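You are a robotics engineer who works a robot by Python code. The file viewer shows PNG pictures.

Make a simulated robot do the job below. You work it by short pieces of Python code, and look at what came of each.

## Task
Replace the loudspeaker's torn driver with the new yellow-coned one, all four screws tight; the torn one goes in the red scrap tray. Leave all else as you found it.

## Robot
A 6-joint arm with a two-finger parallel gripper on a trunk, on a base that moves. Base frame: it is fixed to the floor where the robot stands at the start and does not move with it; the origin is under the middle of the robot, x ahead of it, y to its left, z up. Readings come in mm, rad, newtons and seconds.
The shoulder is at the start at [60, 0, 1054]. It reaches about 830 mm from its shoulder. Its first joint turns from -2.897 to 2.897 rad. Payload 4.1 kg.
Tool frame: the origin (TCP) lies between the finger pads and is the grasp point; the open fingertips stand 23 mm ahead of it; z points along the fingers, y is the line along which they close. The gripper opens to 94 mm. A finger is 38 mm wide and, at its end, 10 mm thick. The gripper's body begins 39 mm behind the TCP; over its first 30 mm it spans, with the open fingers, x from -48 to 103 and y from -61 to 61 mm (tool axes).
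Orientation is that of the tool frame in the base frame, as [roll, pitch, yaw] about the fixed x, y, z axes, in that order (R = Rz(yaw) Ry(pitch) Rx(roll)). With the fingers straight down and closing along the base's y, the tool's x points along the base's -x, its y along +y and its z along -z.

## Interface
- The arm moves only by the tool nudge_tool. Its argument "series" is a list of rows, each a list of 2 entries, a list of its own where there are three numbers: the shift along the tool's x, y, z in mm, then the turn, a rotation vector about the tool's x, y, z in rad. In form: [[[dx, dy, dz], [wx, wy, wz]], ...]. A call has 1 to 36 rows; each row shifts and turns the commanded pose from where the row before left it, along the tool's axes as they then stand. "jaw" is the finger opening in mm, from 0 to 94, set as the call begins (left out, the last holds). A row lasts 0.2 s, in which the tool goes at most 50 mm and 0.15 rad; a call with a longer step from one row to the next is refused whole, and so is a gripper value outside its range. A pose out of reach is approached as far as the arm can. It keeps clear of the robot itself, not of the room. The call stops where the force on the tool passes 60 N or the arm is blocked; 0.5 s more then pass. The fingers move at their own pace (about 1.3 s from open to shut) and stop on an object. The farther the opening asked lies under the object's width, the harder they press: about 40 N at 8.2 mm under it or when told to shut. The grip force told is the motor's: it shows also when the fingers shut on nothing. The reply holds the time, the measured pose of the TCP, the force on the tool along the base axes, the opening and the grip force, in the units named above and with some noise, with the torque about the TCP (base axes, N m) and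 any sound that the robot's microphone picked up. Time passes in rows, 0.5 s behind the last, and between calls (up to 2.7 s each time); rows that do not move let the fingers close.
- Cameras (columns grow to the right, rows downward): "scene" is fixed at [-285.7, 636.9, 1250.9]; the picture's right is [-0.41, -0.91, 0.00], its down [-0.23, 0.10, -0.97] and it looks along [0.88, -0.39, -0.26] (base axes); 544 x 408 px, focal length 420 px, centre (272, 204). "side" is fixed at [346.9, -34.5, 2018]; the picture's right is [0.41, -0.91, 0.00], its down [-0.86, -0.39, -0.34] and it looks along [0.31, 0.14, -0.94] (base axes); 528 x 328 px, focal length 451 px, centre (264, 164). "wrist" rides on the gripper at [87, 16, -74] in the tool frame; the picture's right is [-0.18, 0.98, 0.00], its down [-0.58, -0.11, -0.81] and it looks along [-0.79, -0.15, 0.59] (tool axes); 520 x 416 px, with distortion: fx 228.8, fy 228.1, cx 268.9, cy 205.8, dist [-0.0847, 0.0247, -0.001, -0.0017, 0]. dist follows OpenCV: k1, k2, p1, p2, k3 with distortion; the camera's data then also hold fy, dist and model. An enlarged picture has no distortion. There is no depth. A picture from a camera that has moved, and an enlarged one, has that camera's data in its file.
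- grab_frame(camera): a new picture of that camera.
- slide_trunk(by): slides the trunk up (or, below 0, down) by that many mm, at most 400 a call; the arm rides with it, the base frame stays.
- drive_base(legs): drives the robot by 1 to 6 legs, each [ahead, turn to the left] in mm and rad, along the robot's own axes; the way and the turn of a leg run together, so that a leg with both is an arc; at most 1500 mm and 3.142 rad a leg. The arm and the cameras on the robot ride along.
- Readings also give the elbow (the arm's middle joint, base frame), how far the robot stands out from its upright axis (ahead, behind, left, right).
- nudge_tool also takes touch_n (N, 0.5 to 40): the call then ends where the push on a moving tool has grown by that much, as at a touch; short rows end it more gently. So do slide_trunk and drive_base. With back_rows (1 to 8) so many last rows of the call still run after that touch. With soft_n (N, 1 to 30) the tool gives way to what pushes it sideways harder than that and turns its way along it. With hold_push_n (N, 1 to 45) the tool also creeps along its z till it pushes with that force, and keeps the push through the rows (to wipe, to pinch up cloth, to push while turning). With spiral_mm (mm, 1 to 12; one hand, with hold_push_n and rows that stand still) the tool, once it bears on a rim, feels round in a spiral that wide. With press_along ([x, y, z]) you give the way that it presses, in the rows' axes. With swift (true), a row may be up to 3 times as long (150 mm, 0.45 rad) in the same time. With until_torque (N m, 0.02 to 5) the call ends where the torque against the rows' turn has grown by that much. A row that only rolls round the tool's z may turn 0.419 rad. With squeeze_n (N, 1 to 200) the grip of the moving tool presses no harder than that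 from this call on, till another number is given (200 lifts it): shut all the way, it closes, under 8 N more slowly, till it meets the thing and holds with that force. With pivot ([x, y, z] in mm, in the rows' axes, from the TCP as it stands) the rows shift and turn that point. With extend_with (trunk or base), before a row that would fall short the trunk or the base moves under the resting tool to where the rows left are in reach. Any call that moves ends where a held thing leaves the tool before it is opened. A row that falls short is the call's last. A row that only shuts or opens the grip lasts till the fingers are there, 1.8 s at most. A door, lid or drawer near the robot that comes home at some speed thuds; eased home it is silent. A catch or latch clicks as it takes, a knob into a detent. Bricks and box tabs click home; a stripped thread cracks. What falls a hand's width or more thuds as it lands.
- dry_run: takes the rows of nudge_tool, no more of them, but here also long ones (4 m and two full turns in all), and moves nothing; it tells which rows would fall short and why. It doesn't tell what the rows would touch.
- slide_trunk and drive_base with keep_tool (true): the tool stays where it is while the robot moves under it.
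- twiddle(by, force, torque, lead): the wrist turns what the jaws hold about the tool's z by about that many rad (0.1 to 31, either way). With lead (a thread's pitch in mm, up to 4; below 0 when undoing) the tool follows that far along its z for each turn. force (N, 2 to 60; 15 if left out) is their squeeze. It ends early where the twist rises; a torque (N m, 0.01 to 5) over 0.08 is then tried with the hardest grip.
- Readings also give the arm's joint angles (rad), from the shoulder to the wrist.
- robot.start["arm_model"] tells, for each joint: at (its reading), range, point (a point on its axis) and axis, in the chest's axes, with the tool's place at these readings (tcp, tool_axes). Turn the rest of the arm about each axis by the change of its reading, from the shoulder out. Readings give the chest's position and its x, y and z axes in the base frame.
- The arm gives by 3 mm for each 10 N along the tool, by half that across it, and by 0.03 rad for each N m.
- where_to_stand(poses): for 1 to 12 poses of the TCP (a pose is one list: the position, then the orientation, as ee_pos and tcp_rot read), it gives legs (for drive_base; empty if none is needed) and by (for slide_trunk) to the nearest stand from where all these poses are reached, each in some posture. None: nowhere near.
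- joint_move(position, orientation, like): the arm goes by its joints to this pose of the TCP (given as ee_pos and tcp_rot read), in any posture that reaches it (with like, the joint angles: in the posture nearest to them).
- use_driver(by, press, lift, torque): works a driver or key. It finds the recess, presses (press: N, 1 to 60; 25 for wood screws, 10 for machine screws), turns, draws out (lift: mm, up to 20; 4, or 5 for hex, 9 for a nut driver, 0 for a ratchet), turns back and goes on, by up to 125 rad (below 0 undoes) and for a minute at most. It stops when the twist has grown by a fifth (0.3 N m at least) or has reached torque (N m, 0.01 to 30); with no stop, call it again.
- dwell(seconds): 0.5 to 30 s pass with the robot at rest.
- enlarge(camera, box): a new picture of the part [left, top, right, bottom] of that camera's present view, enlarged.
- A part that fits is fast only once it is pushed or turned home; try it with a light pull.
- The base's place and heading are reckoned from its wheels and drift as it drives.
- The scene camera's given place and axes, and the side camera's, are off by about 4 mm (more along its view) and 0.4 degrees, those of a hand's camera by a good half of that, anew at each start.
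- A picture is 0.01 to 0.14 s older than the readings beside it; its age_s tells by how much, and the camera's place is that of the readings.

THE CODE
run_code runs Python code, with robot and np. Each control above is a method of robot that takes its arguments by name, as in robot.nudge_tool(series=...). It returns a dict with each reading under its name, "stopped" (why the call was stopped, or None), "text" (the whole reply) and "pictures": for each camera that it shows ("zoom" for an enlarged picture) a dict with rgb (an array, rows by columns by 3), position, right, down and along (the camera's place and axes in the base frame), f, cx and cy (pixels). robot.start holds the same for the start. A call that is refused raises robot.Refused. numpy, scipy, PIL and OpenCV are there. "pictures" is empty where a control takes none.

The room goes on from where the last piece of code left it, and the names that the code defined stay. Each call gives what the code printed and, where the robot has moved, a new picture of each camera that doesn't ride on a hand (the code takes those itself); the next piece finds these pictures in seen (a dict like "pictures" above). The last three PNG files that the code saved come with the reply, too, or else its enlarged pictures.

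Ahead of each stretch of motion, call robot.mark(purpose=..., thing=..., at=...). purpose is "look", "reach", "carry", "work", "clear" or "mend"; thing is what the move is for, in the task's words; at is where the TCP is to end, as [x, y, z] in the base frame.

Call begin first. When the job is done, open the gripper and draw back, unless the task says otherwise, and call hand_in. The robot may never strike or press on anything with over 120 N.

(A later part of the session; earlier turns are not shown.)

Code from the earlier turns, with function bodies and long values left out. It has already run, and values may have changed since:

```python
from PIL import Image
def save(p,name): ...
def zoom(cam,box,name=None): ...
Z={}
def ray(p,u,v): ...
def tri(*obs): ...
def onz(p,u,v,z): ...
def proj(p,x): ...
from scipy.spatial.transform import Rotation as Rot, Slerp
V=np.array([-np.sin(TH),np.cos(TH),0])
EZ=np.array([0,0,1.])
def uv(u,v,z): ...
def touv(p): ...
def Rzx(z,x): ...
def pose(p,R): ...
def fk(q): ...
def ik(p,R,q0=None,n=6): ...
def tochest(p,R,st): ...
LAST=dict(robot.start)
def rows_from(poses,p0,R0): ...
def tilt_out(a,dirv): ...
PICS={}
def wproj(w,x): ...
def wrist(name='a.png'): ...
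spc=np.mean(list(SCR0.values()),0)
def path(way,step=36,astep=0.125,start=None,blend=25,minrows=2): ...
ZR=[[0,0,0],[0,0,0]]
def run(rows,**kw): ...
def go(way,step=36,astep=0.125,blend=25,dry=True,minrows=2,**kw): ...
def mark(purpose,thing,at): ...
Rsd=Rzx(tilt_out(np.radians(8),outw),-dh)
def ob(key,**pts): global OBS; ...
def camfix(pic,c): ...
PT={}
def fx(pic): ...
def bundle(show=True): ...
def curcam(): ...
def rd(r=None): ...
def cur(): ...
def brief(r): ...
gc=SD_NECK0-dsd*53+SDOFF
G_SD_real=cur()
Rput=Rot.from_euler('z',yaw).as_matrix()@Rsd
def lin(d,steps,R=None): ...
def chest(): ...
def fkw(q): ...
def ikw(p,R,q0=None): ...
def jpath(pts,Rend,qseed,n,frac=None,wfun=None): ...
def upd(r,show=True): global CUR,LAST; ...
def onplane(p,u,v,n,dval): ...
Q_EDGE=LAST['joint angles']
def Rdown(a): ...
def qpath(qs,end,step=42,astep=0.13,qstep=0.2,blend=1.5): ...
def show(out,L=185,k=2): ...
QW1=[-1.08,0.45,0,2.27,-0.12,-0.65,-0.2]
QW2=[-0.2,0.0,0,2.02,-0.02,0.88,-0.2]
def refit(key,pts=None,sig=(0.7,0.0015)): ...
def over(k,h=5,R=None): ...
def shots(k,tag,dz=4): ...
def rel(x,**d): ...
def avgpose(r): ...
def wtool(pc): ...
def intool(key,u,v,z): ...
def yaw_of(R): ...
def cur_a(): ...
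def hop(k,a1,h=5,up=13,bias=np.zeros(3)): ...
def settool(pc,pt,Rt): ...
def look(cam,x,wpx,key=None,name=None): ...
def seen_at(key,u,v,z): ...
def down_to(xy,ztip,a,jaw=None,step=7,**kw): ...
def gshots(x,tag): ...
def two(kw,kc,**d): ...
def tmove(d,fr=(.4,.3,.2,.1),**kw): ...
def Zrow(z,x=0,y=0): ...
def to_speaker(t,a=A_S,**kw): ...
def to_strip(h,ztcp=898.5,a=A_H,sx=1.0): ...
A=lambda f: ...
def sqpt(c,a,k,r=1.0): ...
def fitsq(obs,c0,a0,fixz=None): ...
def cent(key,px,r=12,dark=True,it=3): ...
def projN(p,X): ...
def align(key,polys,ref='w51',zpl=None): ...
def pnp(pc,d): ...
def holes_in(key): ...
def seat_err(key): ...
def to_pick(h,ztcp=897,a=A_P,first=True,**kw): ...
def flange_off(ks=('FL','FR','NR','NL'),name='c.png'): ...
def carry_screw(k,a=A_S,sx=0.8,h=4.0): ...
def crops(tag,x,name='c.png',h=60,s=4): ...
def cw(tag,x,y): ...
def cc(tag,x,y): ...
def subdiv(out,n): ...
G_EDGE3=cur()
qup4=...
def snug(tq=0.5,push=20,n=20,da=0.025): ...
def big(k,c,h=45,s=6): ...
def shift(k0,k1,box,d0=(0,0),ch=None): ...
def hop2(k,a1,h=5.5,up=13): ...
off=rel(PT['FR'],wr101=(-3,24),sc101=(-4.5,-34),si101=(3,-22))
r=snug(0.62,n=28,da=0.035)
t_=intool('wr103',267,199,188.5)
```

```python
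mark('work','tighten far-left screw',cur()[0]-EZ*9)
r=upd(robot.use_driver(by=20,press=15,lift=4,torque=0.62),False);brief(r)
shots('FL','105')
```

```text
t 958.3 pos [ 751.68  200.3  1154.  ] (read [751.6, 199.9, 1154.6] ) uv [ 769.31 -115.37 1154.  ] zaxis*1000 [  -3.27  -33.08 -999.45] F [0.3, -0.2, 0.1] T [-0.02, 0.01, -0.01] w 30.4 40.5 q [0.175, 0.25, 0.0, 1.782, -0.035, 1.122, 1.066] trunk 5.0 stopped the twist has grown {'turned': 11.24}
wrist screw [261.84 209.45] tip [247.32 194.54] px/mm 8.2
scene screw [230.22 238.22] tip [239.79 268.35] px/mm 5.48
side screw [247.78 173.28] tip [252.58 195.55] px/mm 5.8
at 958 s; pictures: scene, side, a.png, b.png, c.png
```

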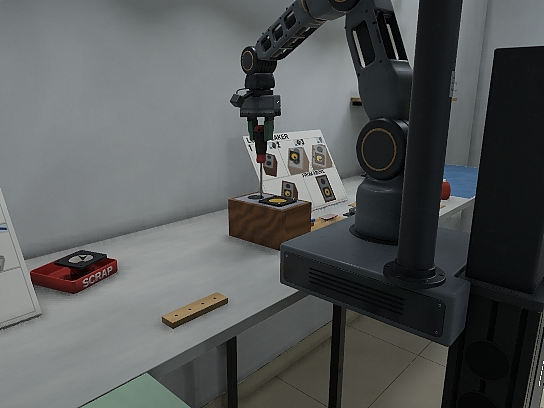

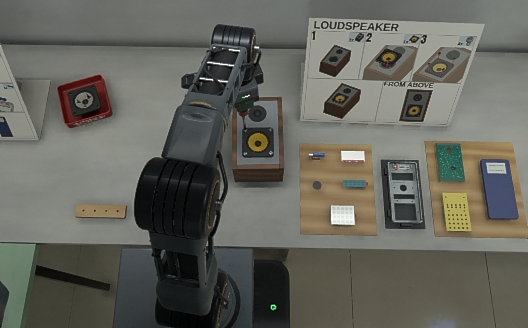

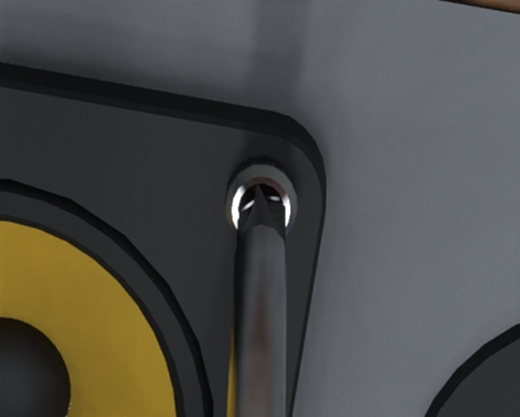

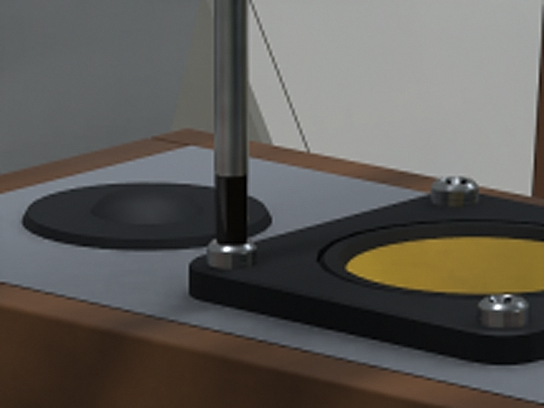

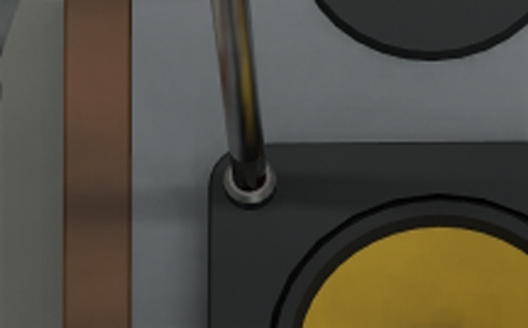

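```python
t_=intool('wr105',258,183,188.5);print(t_);TIP=np.array([t_[0]-0.5,t_[1]-0.5,189.0])
r=snug(0.62,n=28,da=0.035)
shots('FL','106')
```

```text
[  4.73   4.4  188.5 ]
t 960.2 pos [ 751.77  201.23 1154.38] (read [751.3, 200.4, 1154.6] ) uv [ 769.76 -114.56 1154.38] zaxis*1000 [  -3.25  -35.11 -999.38] F [-0.7, -0.8, 0.2] T [-0.06, 0.13, -0.02] w 30.4 40.0 q [0.171, 0.25, 0.0, 1.78, -0.037, 1.124, 1.14] trunk 5.0 stopped stopped in row 7: the torque grew by the amount asked; the commanded pose is now the measured one {"joints allow a turn about the tool's z of": [1.745, -4.014], 'stopped in row 7': 'the torque grew by the amount asked; the commanded pose is now the measured one'}
rolled 0.07
wrist screw [264.53 218.2 ] tip [262.69 195.38] px/mm 8.18
scene screw [230.22 238.22] tip [229.39 266.43] px/mm 5.48
side screw [247.78 173.28] tip [245.55 187.09] px/mm 5.8
at 960 s; pictures: scene, side, a.png, b.png, c.png
```

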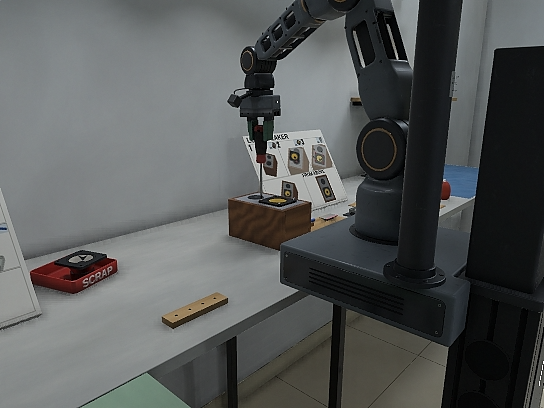

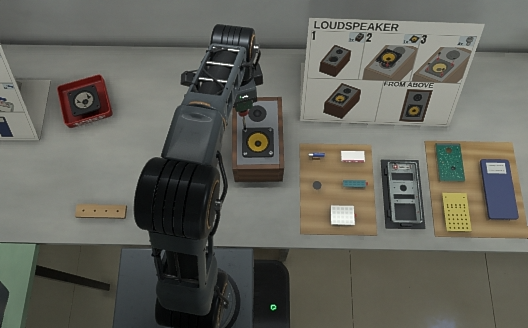

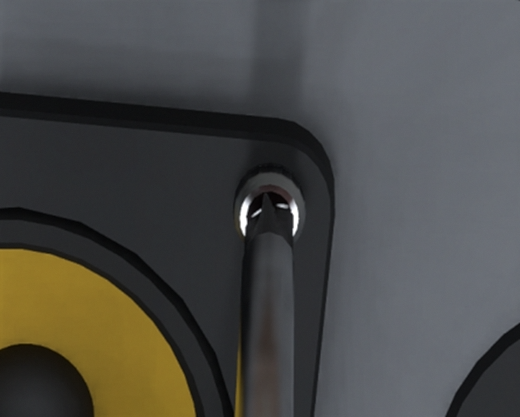

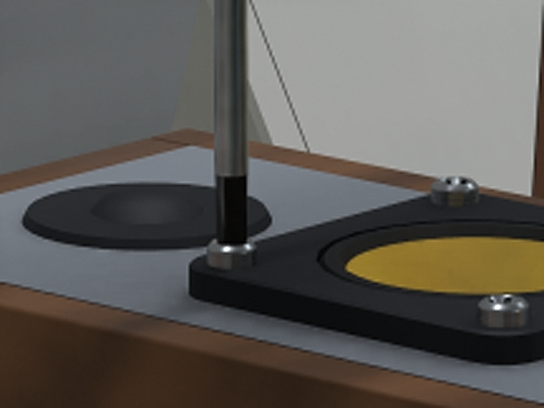

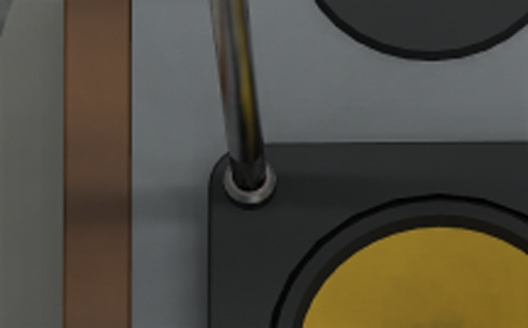

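```python
t_=intool('wr106',266,192,188.5);print(t_);TIP=np.array([t_[0]-0.4,t_[1]-0.4,189.0])
mark('reach','near-right screw',over('NR',5.5,Rdown(-0.3))[0])
hop2('NR',-0.3)
shots('NR','107')
```

```text
[  4.67   4.39 188.5 ]
t 963.7 pos [ 725.15  111.21 1163.46] (read [725.1, 111.8, 1164.1] ) uv [ 709.52 -186.54 1163.46] zaxis*1000 [   4.97   -1.35 -999.99] F [-0.2, 0.7, -0.8] T [0.01, -0.02, -0.01] w 30.4 39.7 q [0.396, 0.117, 0.0, 1.923, -0.002, 1.098, -0.087] trunk 5.0 stopped None {"joints allow a turn about the tool's z of": [2.967, -2.793]}
wrist screw [248.77 209.07] tip [246.89 221.15] px/mm 7.98
scene screw [239.18 233.63] tip [241.43 209.85] px/mm 5.44
side screw [245.3  168.81] tip [246.66 161.01] px/mm 5.74
at 964 s; pictures: scene, side, a.png, b.png, c.png
```

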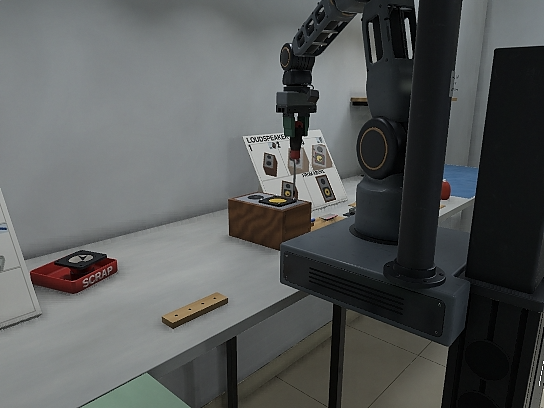

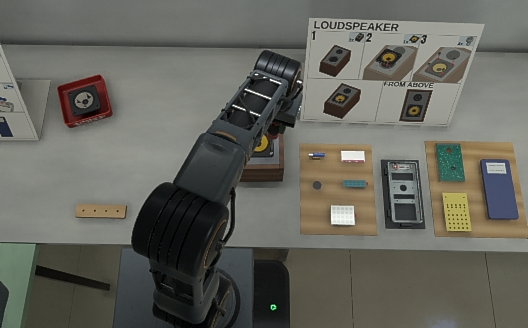

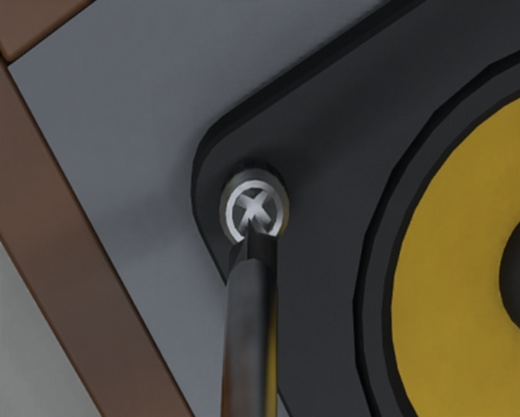

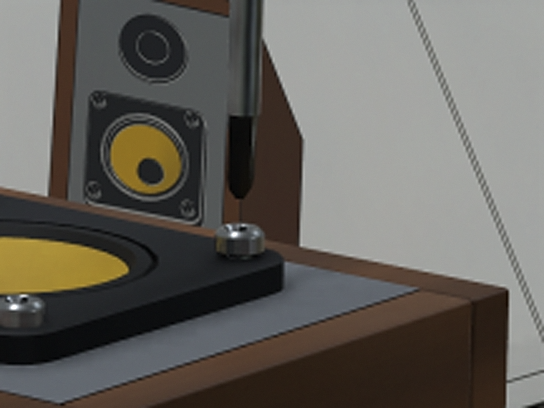

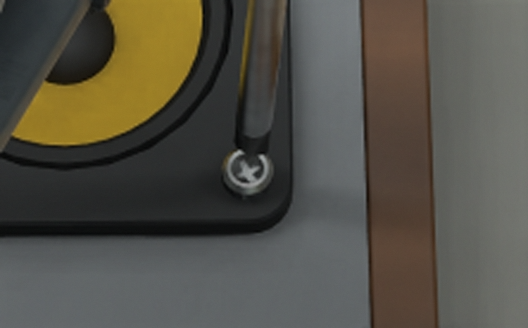

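```python
mark('work','tighten near-right screw',cur()[0]-EZ*9)
r=upd(robot.use_driver(by=20,press=15,lift=4,torque=0.62),False);brief(r)
shots('NR','108')
```

```text
t 1017.4 pos [ 720.82  114.58 1156.86] (read [721.4, 115.3, 1156.7] ) uv [ 706.88 -181.73 1156.86] zaxis*1000 [ -31.54   -2.71 -999.5 ] F [0.0, 0.4, -0.7] T [-0.05, 0.01, -0.02] w 31.3 40.0 q [0.387, 0.129, 0.0, 1.929, -0.002, 1.115, 2.18] trunk 5.0 stopped None {'turned': 10.402}
wrist screw [265.35 217.55] tip [255.34 212.38] px/mm 8.15
scene screw [239.18 233.63] tip [238.08 246.7 ] px/mm 5.44
side screw [245.3  168.81] tip [238.9  176.78] px/mm 5.74
at 1017 s; pictures: scene, side, a.png, b.png, c.png
```

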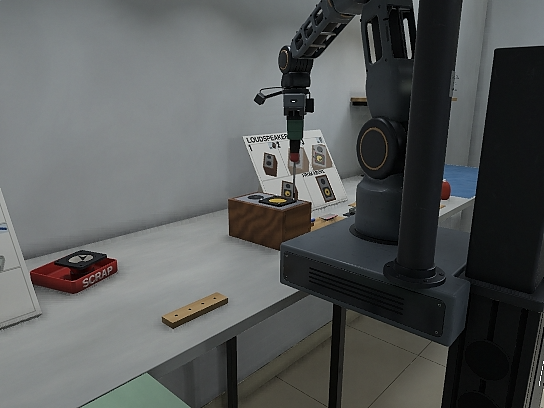

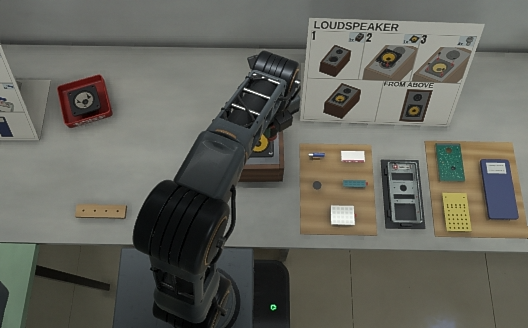

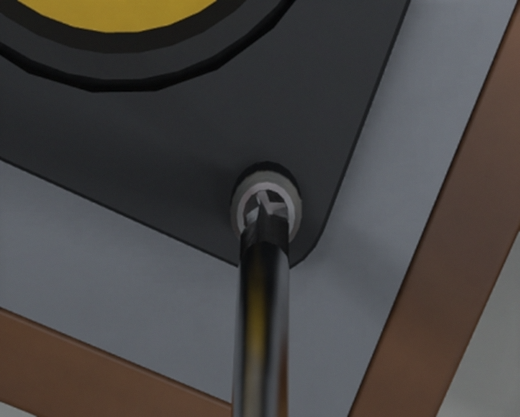

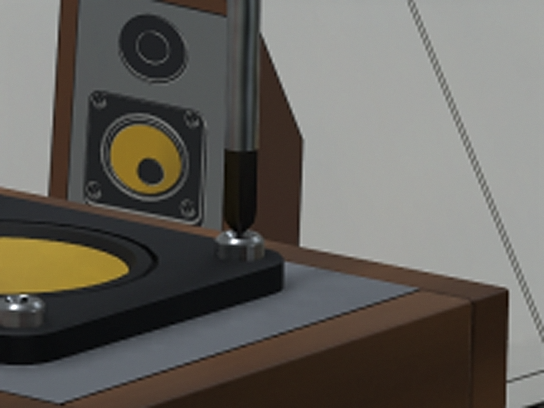

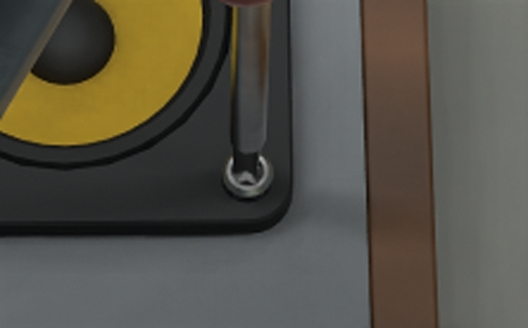

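```python
t_=intool('wr108',261,199,188.5);print(t_);TIP=np.array([t_[0]-0.4,t_[1]-0.4,189.0])
r=snug(0.62,n=18,da=0.035)
shots('NR','109')
pt,Rt=cur();look('wrist',pt+Rt[:,2]*15,200,'w109h','c.png');
```

```text
[  5.7    4.95 188.5 ]
t 1020.6 pos [ 719.65  115.49 1153.44] (read [720.2, 116.2, 1154.2] ) uv [ 706.17 -180.43 1153.44] zaxis*1000 [ -21.37   -0.71 -999.77] F [-2.3, 0.4, 1.3] T [0.08, 0.14, 0.02] w 31.3 40.3 q [0.386, 0.126, 0.0, 1.944, 0.0, 1.094, 2.34] trunk 5.0 stopped stopped in row 10: the torque grew by the amount asked; the commanded pose is now the measured one {"joints allow a turn about the tool's z of": [0.524, -5.236], 'stopped in row 10': 'the torque grew by the amount asked; the commanded pose is now the measured one'}
rolled 0.16
wrist screw [263.05 217.89] tip [258.32 184.43] px/mm 8.2
scene screw [239.18 233.63] tip [229.05 262.84] px/mm 5.44
side screw [245.3  168.81] tip [239.37 172.42] px/mm 5.74
at 1021 s; pictures: scene, side, a.png, b.png, c.png
```

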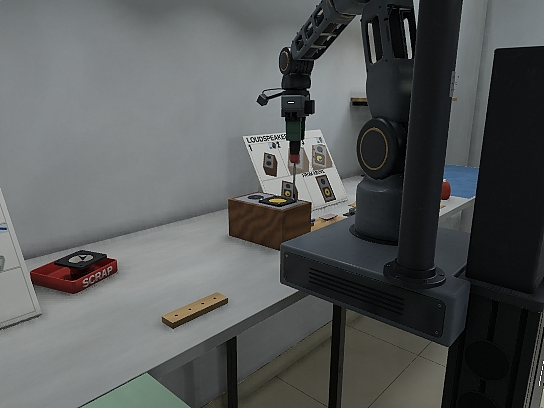

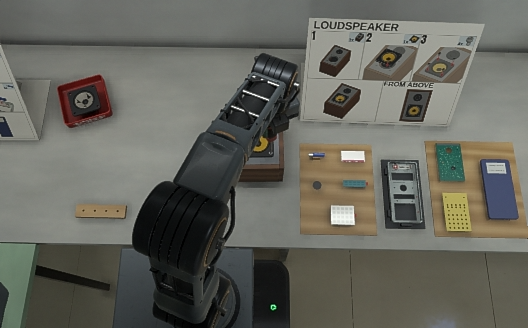

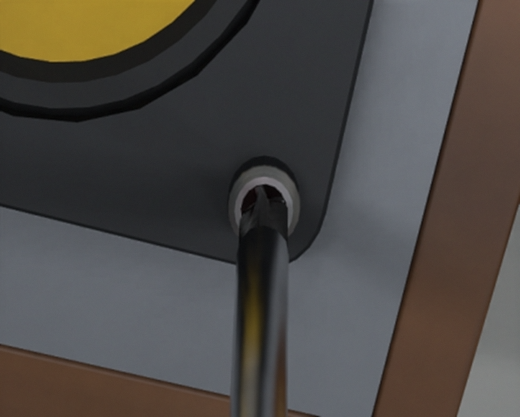

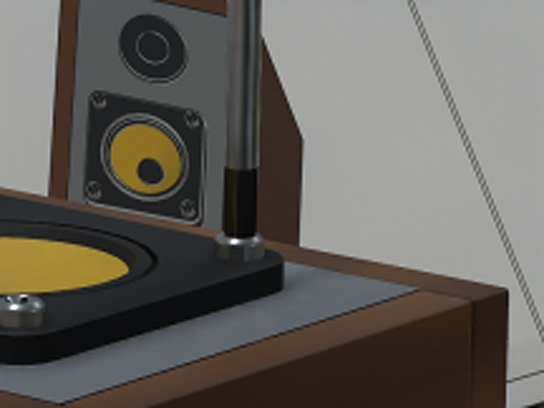

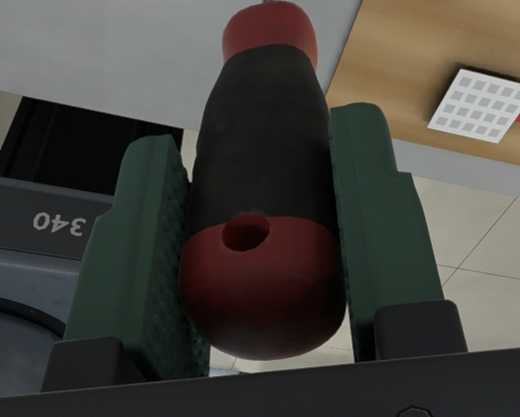

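```python
t_=intool('wr109',261,184,188.5);print(t_)
rot,_=Rot.align_vectors([[1.5,2.0,188.5]],[t_])
Rlay=G_EDGE3[1]@rot.as_matrix();print(touv(Rlay[:,2])*1000,touv(G_EDGE3[0]+Rlay@t_))
p0,R0=cur()
e,q1=ikw(p0+EZ*34,R0,LAST['joint angles'])
QW2c=list(QW2);QW2c[6]=1.5;QW1c=list(QW1);QW1c[6]=0.05
out=qpath([q1,QW2c,QW1c,qup4,Q_EDGE],(G_EDGE3[0]+EZ*10-V*1,Rlay),blend=1.0)
out=[(p0+EZ*2,R0),(p0+EZ*5,R0)]+subdiv(out,2)
show(out[:5],L=189,k=1);show(out[5:],L=189,k=2);rows=rows_from(out,*cur());t=robot.dry_run(series=rows)['text'];print(len(rows),t)
```

```text
[  5.44   4.9  188.5 ]
[ 17.1  999.24 -35.16] [396.37 587.14 854.21]
tcp [ 706.17 -180.43 1155.44] tip [ 702.41 -178.95  966.48] cam [ 805.48 -154.51 1233.68] wrist [ 709.69 -181.82 1332.4 ]
tcp [ 706.17 -180.43 1158.44] tip [ 702.41 -178.95  969.48] cam [ 805.48 -154.51 1236.68] wrist [ 709.69 -181.82 1335.4 ]
tcp [ 706.44 -180.54 1161.65] tip [ 702.68 -179.05  972.7 ] cam [ 805.75 -154.62 1239.9 ] wrist [ 709.96 -181.93 1338.61]
tcp [ 707.63 -178.11 1176.38] tip [ 704.41 -176.91  987.41] cam [ 806.24 -150.38 1254.88] wrist [ 710.65 -179.24 1353.35]
tcp [ 712.03 -167.61 1184.76] tip [ 711.11 -167.53  995.76] cam [ 807.36 -132.38 1264.31] wrist [ 712.9  -167.69 1361.75]
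tcp [ 712.03 -167.61 1184.76] tip [ 711.11 -167.53  995.76] cam [ 807.36 -132.38 1264.31] wrist [ 712.9  -167.69 1361.75]
tcp [ 718.85 -150.31 1185.93] tip [ 721.8  -151.74  996.96] cam [ 807.66 -103.39 1266.97] wrist [ 716.09 -148.97 1362.9 ]
tcp [ 730.62 -112.82 1184.41] tip [ 742.12 -116.15  995.79] cam [ 801.42  -44.18 1267.67] wrist [ 719.85 -109.7  1361.05]
tcp [ 738.52  -74.06 1183.19] tip [758.88 -77.5  995.32] cam [ 786.37   11.34 1267.3 ] wrist [ 719.46  -70.84 1359.13]
tcp [ 742.4   -34.41 1182.28] tip [771.63 -36.11 995.56] cam [ 763.77   61.7  1265.72] wrist [ 715.03  -32.81 1357.14]
tcp [ 742.14    5.74 1181.66] tip [779.95   7.59 996.49] cam [ 735.12  105.79 1262.88] wrist [ 706.73    4.01 1355.08]
tcp [ 741.61   45.49 1177.14] tip [788.84  52.7  994.28] cam [ 705.66  142.45 1254.37] wrist [ 697.37   38.74 1348.39]
tcp [ 749.52   85.09 1159.11] tip [809.97 100.18 980.68] cam [ 685.13  172.1  1229.4 ] wrist [ 692.91   70.95 1326.22]
tcp [ 753.03  126.49 1140.45] tip [825.58 152.3  967.84] cam [ 663.74  197.24 1201.1 ] wrist [ 685.09  102.32 1302.09]
tcp [ 750.08  169.05 1123.02] tip [832.46 208.1  957.46] cam [ 641.19  218.27 1171.77] wrist [ 672.93  132.49 1278.06]
tcp [ 740.41  211.85 1106.85] tip [829.89 266.29 949.52] cam [ 618.51  235.7  1141.88] wrist [ 656.62  160.87 1254.18]
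tcp [ 723.9   253.91 1091.98] tip [817.31 325.43 944.06] cam [ 596.45  250.25 1111.94] wrist [ 636.42  186.92 1230.5 ]
tcp [ 700.51  294.18 1078.44] tip [794.34 383.91 941.1 ] cam [ 575.39  262.79 1082.55] wrist [ 612.63  210.14 1207.07]
tcp [ 670.36  331.55 1066.3 ] tip [760.84 439.97 940.68] cam [ 555.37  274.19 1054.33] wrist [ 585.63  230.02 1183.94]
tcp [ 633.73  364.89 1055.6 ] tip [716.93 491.76 942.89] cam [ 536.05  285.21 1027.96] wrist [ 555.81  246.08 1161.16]
tcp [ 591.07  393.01 1046.43] tip [663.04 537.27 947.8 ] cam [ 516.75  296.35 1004.13] wrist [ 523.67  257.9  1138.81]
tcp [ 539.61  419.5  1017.39] tip [594.43 582.83 939.66] cam [491.36 315.19 958.69] wrist [ 488.26  266.55 1090.18]
tcp [475.24 428.36 969.1 ] tip [506.1  608.41 920.61] cam [450.99 327.77 891.97] wrist [ 446.34  259.75 1014.51]
tcp [413.55 409.74 926.  ] tip [421.03 597.64 907.16] cam [407.69 320.2  833.24] wrist [406.54 233.76 943.66]
tcp [398.05 399.74 894.86] tip [400.69 588.52 886.15] cam [395.73 315.18 797.39] wrist [395.59 222.95 903.02]
tcp [397.24 398.34 881.03] tip [400.26 587.18 874.  ] cam [394.83 314.65 782.81] wrist [394.41 221.49 887.62]
tcp [397.2  397.93 876.93] tip [400.43 586.79 870.28] cam [394.71 314.45 778.54] wrist [394.17 221.06 883.15]
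Traceback (most recent call last):
  File "code142", line 10, in <module>
    show(out[:5],L=189,k=1);show(out[5:],L=189,k=2);rows=rows_from(out,*cur());t=robot.dry_run(series=rows)['text'];print(len(rows),t)
                                                                                 ~~~~~~~~~~~~~^^^^^^^^^^^^^
Refused: the rows must be a list of 1 to 36 entries
at 1021 s; pictures: none, as the robot has not moved
```

```python
out=qpath([q1,QW2c,QW1c,qup4,Q_EDGE],(G_EDGE3[0]+EZ*14-V*1,Rlay),blend=1.0,step=48,astep=0.148,qstep=0.3)
print(len(out))
pre=[(p0+EZ*2,R0),(p0+EZ*6,R0)]
rows=rows_from(pre+out[1:],*cur());print(len(rows),max(np.linalg.norm(r[0]) for r in rows),max(np.linalg.norm(r[1]) for r in rows))
show((pre+out[1:])[:5],L=189,k=1);show(out[-7:],L=189,k=1)
print(robot.dry_run(series=rows_from(out[::2]+out[-1:],*cur()))['text'])
```

```text
36
37 47.1725880484626 0.1459843521449276
tcp [ 706.17 -180.43 1155.44] tip [ 702.41 -178.95  966.48] cam [ 805.48 -154.51 1233.68] wrist [ 709.69 -181.82 1332.4 ]
tcp [ 706.17 -180.43 1159.44] tip [ 702.41 -178.95  970.48] cam [ 805.48 -154.51 1237.68] wrist [ 709.69 -181.82 1336.4 ]
tcp [ 708.22 -176.78 1177.51] tip [ 705.29 -175.73  988.53] cam [ 806.44 -148.07 1256.16] wrist [ 710.97 -177.76 1354.49]
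tcp [ 713.54 -163.96 1185.36] tip [ 713.42 -164.23  996.36] cam [ 807.59 -126.18 1265.25] wrist [ 713.65 -163.7  1362.36]
tcp [ 721.3  -143.54 1185.63] tip [ 725.78 -145.45  996.69] cam [ 807.22  -92.32 1267.17] wrist [ 717.1  -141.75 1362.57]
tcp [ 721.3  -143.54 1185.63] tip [ 725.78 -145.45  996.69] cam [ 807.22  -92.32 1267.17] wrist [ 717.1  -141.75 1362.57]
tcp [ 534.84  421.26 1013.4 ] tip [587.93 586.19 937.89] cam [488.57 316.91 953.19] wrist [ 485.13  266.81 1084.12]
tcp [498.03 428.7  985.  ] tip [537.46 603.94 926.22] cam [465.91 325.83 913.99] wrist [ 461.1   264.58 1040.04]
tcp [459.11 425.97 958.48] tip [483.85 608.78 917.36] cam [440.08 327.55 877.19] wrist [435.94 254.77 996.99]
tcp [422.67 414.2  933.51] tip [433.58 601.4  909.94] cam [414.37 322.52 843.05] wrist [412.45 238.88 955.59]
tcp [401.67 402.65 910.74] tip [405.06 591.25 898.93] cam [398.7  316.52 814.68] wrist [398.5  226.02 921.8 ]
tcp [397.28 398.81 890.37] tip [399.99 587.63 882.74] cam [394.99 314.81 792.42] wrist [394.74 221.97 897.52]
tcp [397.2  397.93 880.93] tip [400.43 586.79 874.28] cam [394.71 314.45 782.54] wrist [394.17 221.06 887.15]
tcp [397.2  397.93 880.93] tip [400.43 586.79 874.28] cam [394.71 314.45 782.54] wrist [394.17 221.06 887.15]
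every row is in reach
at 1021 s; pictures: scene, side
```

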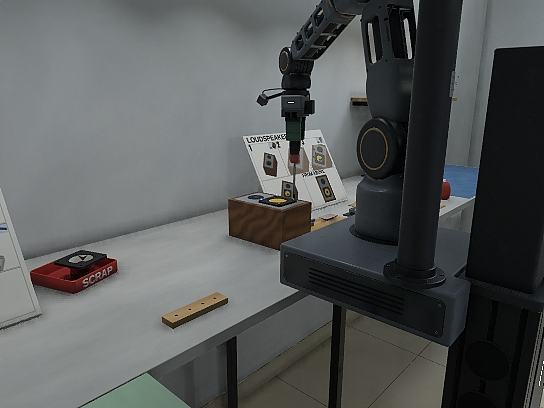

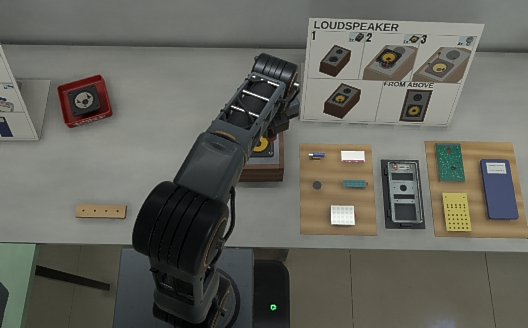

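```python
mark('clear','near-right screw',p0+EZ*10)
run(lin(EZ,[2,4,4]))
mark('carry','screwdriver to the table edge',G_EDGE3[0])
r=run(rows_from(out[1:],*cur()))
z=look('wrist',uv(401,400,860),170,'w110','a.png')
z=look('scene',spc,56,'c110s','b.png');z=look('side',spc,56,'s110','c.png')
```

```text
t 1021.5 pos [ 720.26  115.68 1163.22] (read [720.3, 115.8, 1163.0] ) uv [ 706.81 -180.5  1163.22] zaxis*1000 [ -18.58   -2.88 -999.82] F [0.4, -0.9, -1.6] T [0.0, 0.03, 0.0] w 31.3 39.9 q [0.386, 0.113, 0.0, 1.929, -0.002, 1.117, 2.342] trunk 5.0 stopped None {"joints allow a turn about the tool's z of": [0.524, -5.236]}
t 1029.0 pos [203.04 522.68 885.27] (read [203.4, 523.1, 884.7] ) uv [394.27 398.71 885.27] zaxis*1000 [-388.26  920.67  -40.17] F [0.0, -0.1, 0.0] T [-0.04, -0.01, 0.0] w 31.3 40.3 q [-1.395, 1.218, 0.0, 2.154, -0.161, -1.758, -0.183] trunk 5.0 stopped None {"joints allow a turn about the tool's z of": [3.142, -2.793]}
at 1029 s; pictures: scene, side, a.png, b.png, c.png
```

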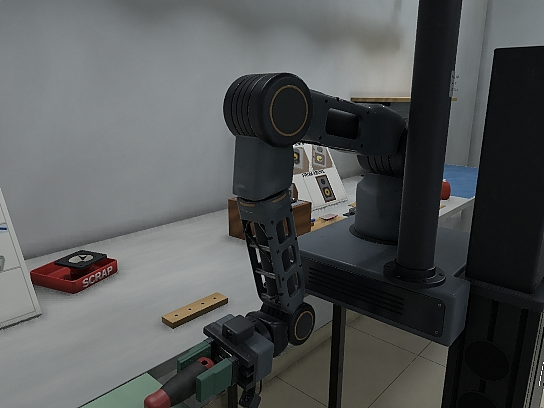

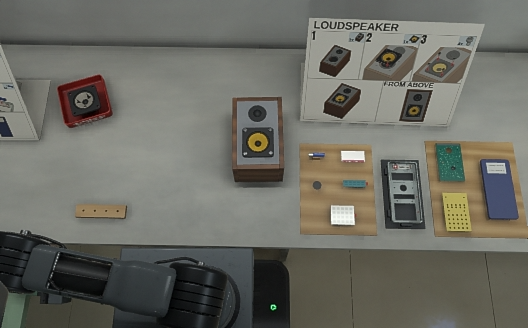

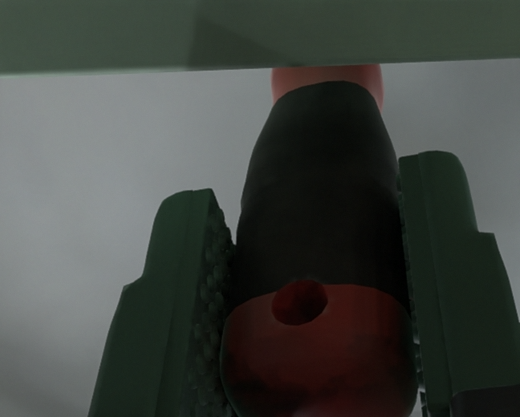

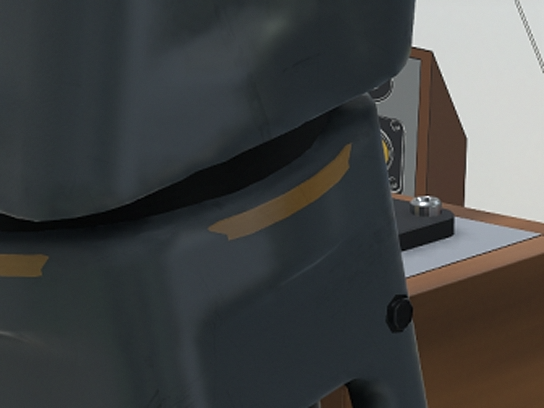

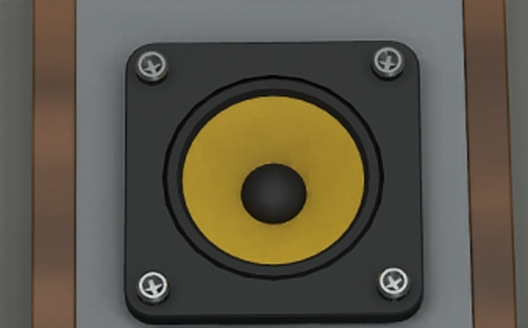

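```python
go([(uv(398.5,399.2,873.0),Rlay)],step=6,astep=0.05)
d=uv(0,399.3-touv(cur()[0])[1],0);d=d if abs(d@V)>0.8 else d*0
run(lin(d*0.8-EZ*0.8,[1])+lin(-EZ,[1.2,1.2]+[0.8]*10),touch_n=3.5)
z=look('wrist',uv(401,400,860),170,'w111','a.png')
z=look('scene',uv(401,440,866),110,'c111','b.png')
```

```text
t 1030.0 pos [208.88 525.94 870.13] (read [208.7, 525.8, 869.9] ) uv [400.93 399.38 870.13] zaxis*1000 [-380.56  924.26  -30.25] F [0.3, -0.3, -1.2] T [-0.04, -0.04, -0.01] w 31.3 39.8 q [-1.377, 1.274, 0.0, 2.105, -0.169, -1.775, -0.187] trunk 5.0 stopped None {"joints allow a turn about the tool's z of": [3.142, -2.793]}
t 1031.7 pos [208.97 525.88 867.22] (read [209.0, 525.6, 867.0] ) uv [400.98 399.29 867.22] zaxis*1000 [-379.18  924.82  -30.39] F [0.3, -0.3, -1.0] T [-0.04, -0.01, -0.01] w 31.3 39.6 q [-1.377, 1.283, 0.0, 2.096, -0.169, -1.775, -0.187] trunk 5.0 stopped stopped in row 6: the force on the tool changed by as much as was asked; the commanded pose now lies on the row's line, as far along as the tool got {"joints allow a turn about the tool's z of": [3.142, -2.793], 'stopped in row 6': "the force on the tool changed by as much as was asked; the commanded pose now lies on the row's line, as far along as the tool got"}
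at 1032 s; pictures: scene, side, a.png, b.png
```

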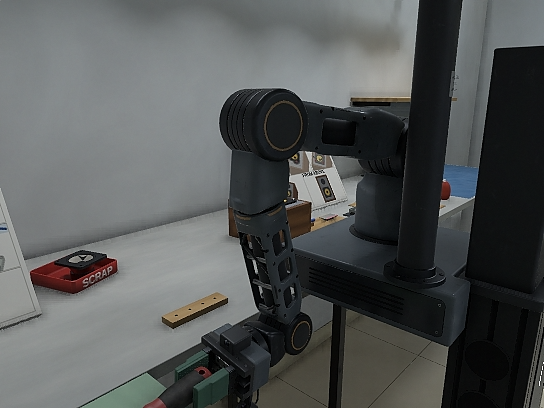

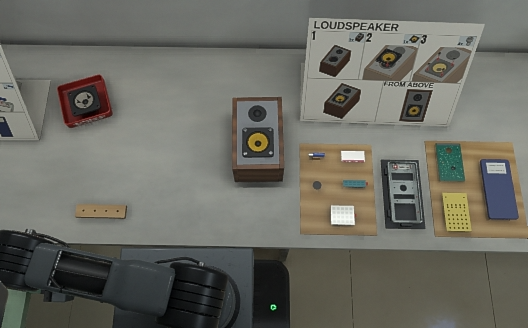

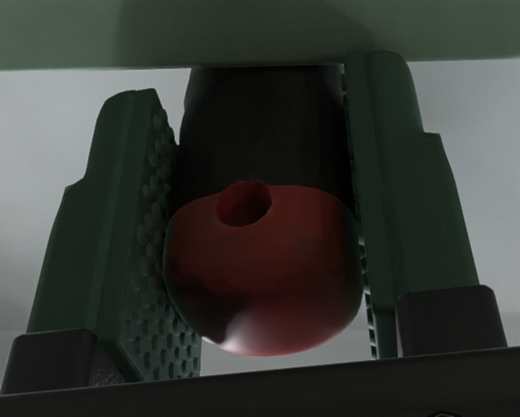

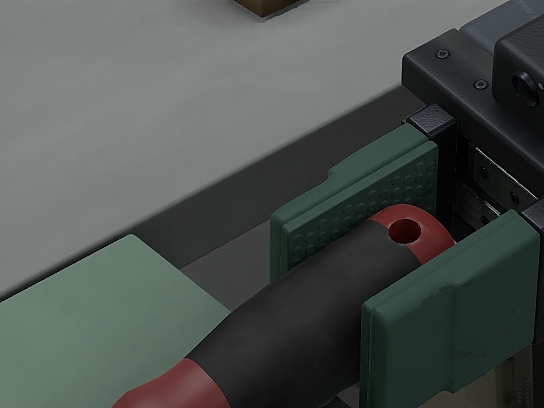

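```python
mark('clear','screwdriver',cur()[0])
run([ZR],jaw=56)
z=look('scene',uv(401,440,866),110,'c112','b.png')
pg=uv(398.6,431,883.5)
out=jpath([uv(400,393,876),uv(400.5,394,886),uv(399.5,412,899),pg-Rput[:,2]*9,pg-Rput[:,2]*4],Rput,[-1.51,0.878,0,1.71,-0.258,0.565,0.169],22,frac=[.1,.25,.7,.93,1],wfun=lambda s:float(np.clip((s-.03)/.92,0,1)))
for p,R in out[::2]+out[-1:]: print(touv(p),touv(R[:,2]),touv(R[:,1]))
rows=rows_from(out,*cur());print(max(np.linalg.norm(r[1]) for r in rows),robot.dry_run(series=rows)['text'])
```

```text
t 1032.6 pos [208.9  525.91 867.08] (read [208.9, 525.7, 866.9] ) uv [400.93 399.35 867.08] zaxis*1000 [-379.17  924.81  -31.05] F [0.1, -0.5, -0.5] T [-0.01, -0.01, 0.0] w 55.7 0.0 q [-1.377, 1.283, 0.0, 2.096, -0.169, -1.773, -0.187] trunk 5.0 stopped None {'mean force': [0.15, -0.05, -0.29], "joints allow a turn about the tool's z of": [3.142, -2.793]}
[400.79 398.39 868.42] [ 0.02  1.   -0.03] [-0.99  0.01 -0.15]
[400.22 394.2  875.61] [ 0.01  0.98 -0.19] [-0.99 -0.01 -0.12]
[400.33 393.71 882.61] [-0.    0.93 -0.36] [-1.   -0.04 -0.08]
[400.38 396.05 887.39] [-0.01  0.86 -0.51] [-1.   -0.05 -0.06]
[400.17 400.   890.33] [-0.02  0.77 -0.64] [-1.   -0.06 -0.04]
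[399.94 404.   893.22] [-0.01  0.66 -0.75] [-1.   -0.06 -0.03]
[399.72 408.   896.11] [ 0.    0.54 -0.84] [-1.   -0.05 -0.04]
[399.38 412.73 898.01] [ 0.03  0.4  -0.91] [-1.   -0.04 -0.05]
[398.56 420.26 896.14] [ 0.07  0.25 -0.97] [-1.   -0.02 -0.08]
[397.74 428.05 893.03] [ 0.11  0.09 -0.99] [-0.99 -0.01 -0.12]
[397.89 431.   888.52] [ 0.14  0.   -0.99] [-0.99 -0.   -0.14]
[398.04 431.   887.46] [ 0.14  0.   -0.99] [-0.99 -0.   -0.14]
0.10809378032726462 every row is in reach
at 1033 s; pictures: scene, side, b.png
```

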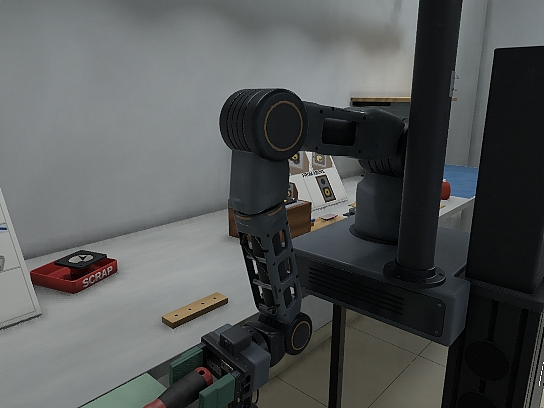

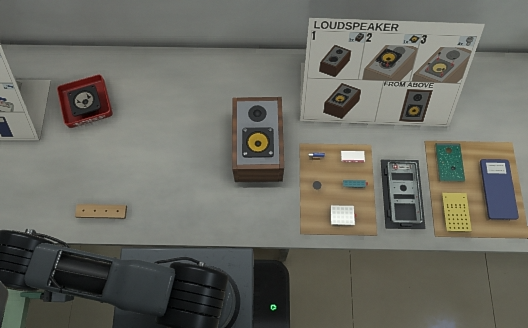

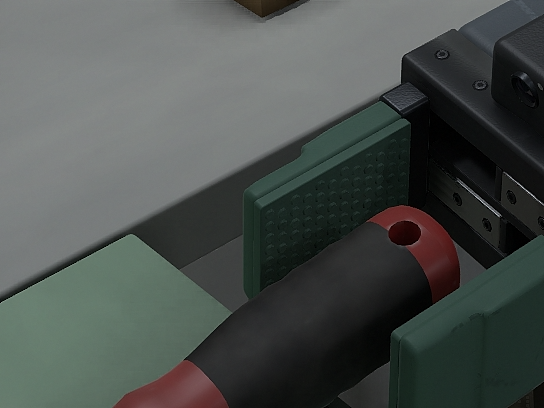

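```python
mark('reach','screwdriver',pg)
run(rows+[Zrow(1.5),Zrow(1.0)])
wrist('a.png');look('scene',uv(398,450,870),140,'c113','b.png');save(PICS['c6'],'c.png')
```

```text
t 1037.7 pos [193.76 554.53 884.9 ] (read [194.1, 555.0, 884.6] ) uv [398.43 431.62 884.9 ] zaxis*1000 [ 132.54   60.95 -989.3 ] F [0.3, -0.1, 0.1] T [-0.01, 0.0, 0.0] w 55.7 0.0 q [-1.511, 0.871, 0.0, 1.717, -0.276, 0.559, 0.188] trunk 5.0 stopped None {"joints allow a turn about the tool's z of": [2.793, -3.142]}
at 1038 s; pictures: scene, side, a.png, b.png, c.png
```

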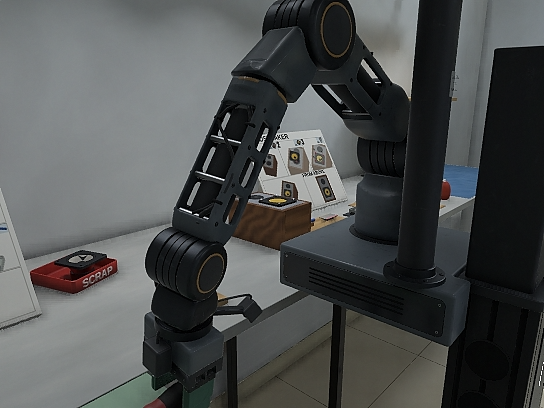

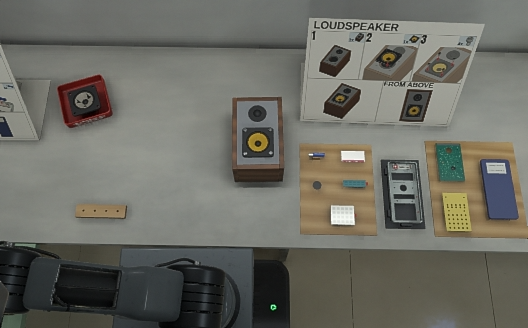

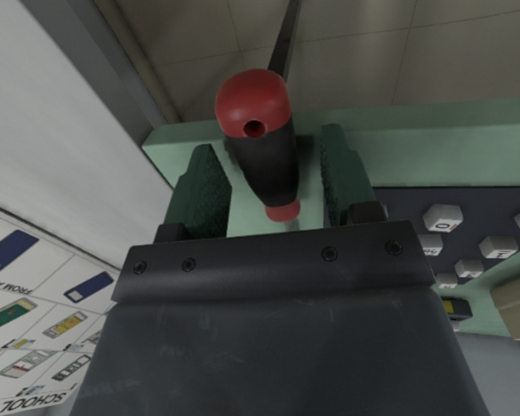

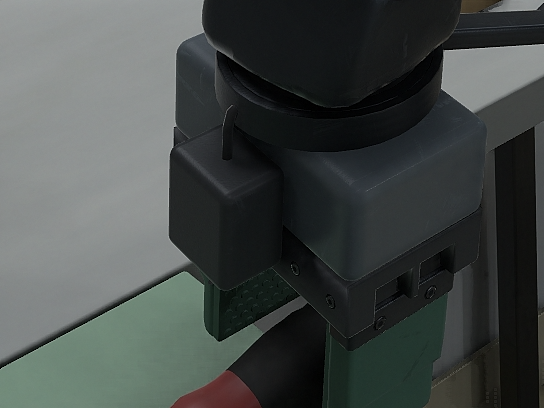

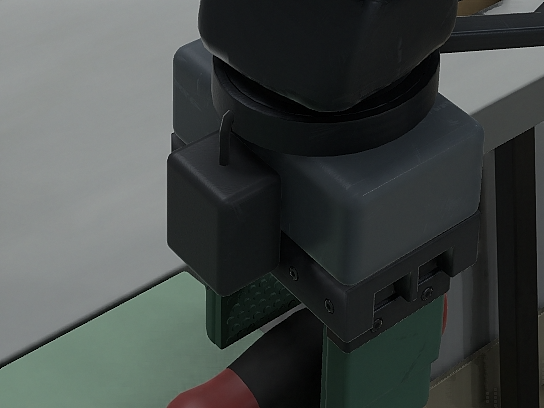

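```python
run([Zrow(0.9),Zrow(0.8),ZR,ZR],jaw=0)
print(LAST['gripper_width'],LAST['finger_force'])
if 29.5<LAST['gripper_width']<34 and LAST['finger_force']>30:
    p0,R0=cur();t=G_SD_real[0]+[0.8,0,0]
    mark('carry','screwdriver back to its place',t)
    r=go([(p0+EZ*25,R0),(uv(470,396,965),Rput),(t+[-22,-2,80],Rsd),(t+[-2,-1,28],Rsd),(t+EZ*9,Rsd)],blend=22)
    if r and not r['stopped']:
        d=t-cur()[0];d[2]=0
        run(lin(d*0.6-EZ*1.5,[1])+lin(-EZ,[1.5,1.5]+[1.0]*13),touch_n=3)
wrist('a.png');z=look('scene',gc+[0,0,10],90,'c114','b.png')
```

```text
t 1039.2 pos [193.14 554.14 883.68] (read [192.5, 554.7, 883.5] ) uv [397.71 431.51 883.68] zaxis*1000 [ 132.66   61.22 -989.27] F [0.7, 0.3, 2.9] T [-0.01, -0.01, -0.03] w 31.3 40.2 q [-1.513, 0.874, 0.0, 1.719, -0.279, 0.555, 0.192] trunk 5.0 stopped None {'mean force': [1.15, -0.24, 3.09], "joints allow a turn about the tool's z of": [2.793, -3.142]}
31.3 40.2
t 1044.6 pos [880.28 431.67 890.08] (read [879.9, 431.7, 890.4] ) uv [979.36  45.72 890.08] zaxis*1000 [ 121.41   57.77 -990.92] F [-0.1, 0.6, -0.9] T [-0.03, 0.0, -0.03] w 31.3 39.9 q [-0.127, 1.262, 0.0, 0.873, -0.017, 0.873, -1.48] trunk 5.0 stopped None {"joints allow a turn about the tool's z of": [4.363, -1.396]}
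t 1046.3 pos [882.23 429.57 883.54] (read [882.2, 429.1, 883.1] ) uv [980.31  43.01 883.54] zaxis*1000 [ 121.06   59.19 -990.88] F [-0.6, -0.6, 0.7] T [0.01, 0.02, 0.02] w 31.3 39.9 q [-0.124, 1.279, 0.0, 0.859, -0.016, 0.869, -1.485] trunk 5.0 stopped stopped in row 6: the force on the tool changed by as much as was asked; the commanded pose now lies on the row's line, as far along as the tool got {"joints allow a turn about the tool's z of": [4.363, -1.396], 'stopped in row 6': "the force on the tool changed by as much as was asked; the commanded pose now lies on the row's line, as far along as the tool got"}
at 1046 s; pictures: scene, side, a.png, b.png
```

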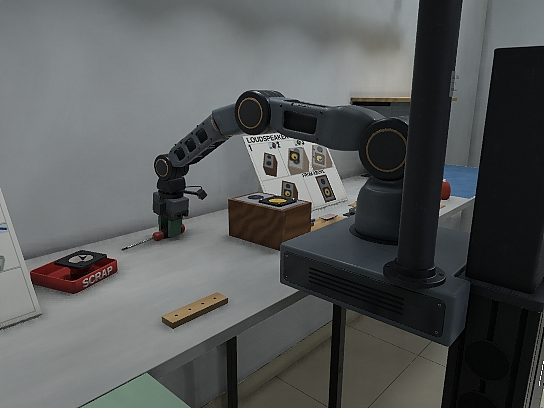

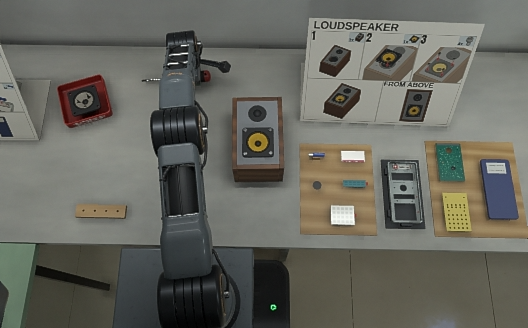

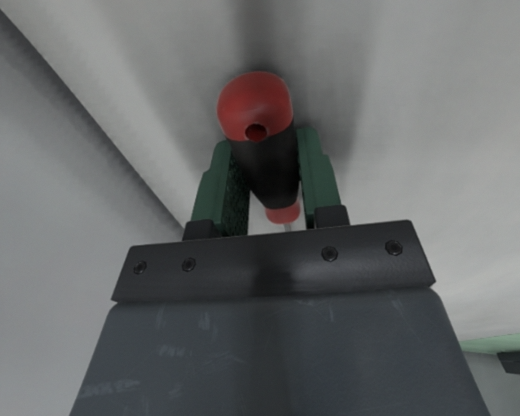

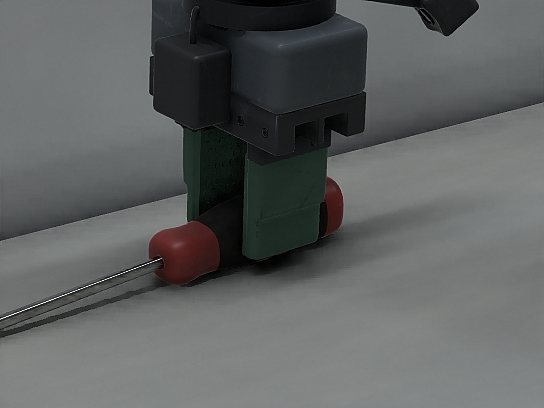

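```python
pend=uv(760,60,1130)
mark('clear','screwdriver',pend)
run([ZR,Zrow(-5),Zrow(-14),Zrow(-20)],jaw=56)
p0,R0=cur()
go([(p0-R0[:,2]*45,R0),(pend,Rzx(-EZ,R0[:,0]))],jaw=94)
z1_=look('side',spc+uv(30,0,0),110,'sF');z2_=look('scene',spc,56,'cF')
Image.fromarray(np.hstack([PICS['sF']['rgb'],PICS['cF']['rgb'][60:388]])).save('a.png')
n1=zoom('side',[0,35,160,150]);n2=zoom('side',[135,52,220,105])
Image.fromarray(np.vstack([np.hstack([Z['tray_side']['rgb'],n1['rgb']]),np.hstack([Z['sd_side']['rgb'],n2['rgb']])])).save('b.png')
n3=zoom('scene',[112,205,197,269]);n4=zoom('scene',[240,180,310,232])
Image.fromarray(np.vstack([np.hstack([Z['sd_scene']['rgb'],n3['rgb']]),np.hstack([Z['sp_scene']['rgb'],n4['rgb']])])).save('c.png')
```

```text
t 1048.0 pos [877.72 425.5  924.26] (read [878.2, 425.2, 924.4] ) uv [974.56  41.07 924.26] zaxis*1000 [ 120.28   59.63 -990.95] F [0.6, 0.9, 0.2] T [0.03, -0.01, 0.02] w 56.3 0.1 q [-0.122, 1.166, 0.0, 0.955, -0.014, 0.887, -1.487] trunk 5.0 stopped None {"joints allow a turn about the tool's z of": [4.363, -1.396]}
t 1050.6 pos [ 673.41  357.81 1129.2 ] (read [673.4, 358.3, 1130.1] ) uv [ 760.18   60.27 1129.2 ] zaxis*1000 [   3.52    4.04 -999.99] F [-0.8, -0.6, 0.2] T [0.02, 0.0, -0.02] w 93.9 0.1 q [-0.227, 0.257, 0.0, 1.852, 0.002, 1.028, -1.396] trunk 5.0 stopped None {"joints allow a turn about the tool's z of": [4.363, -1.571]}
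at 1051 s; pictures: scene, side, a.png, b.png, c.png
```

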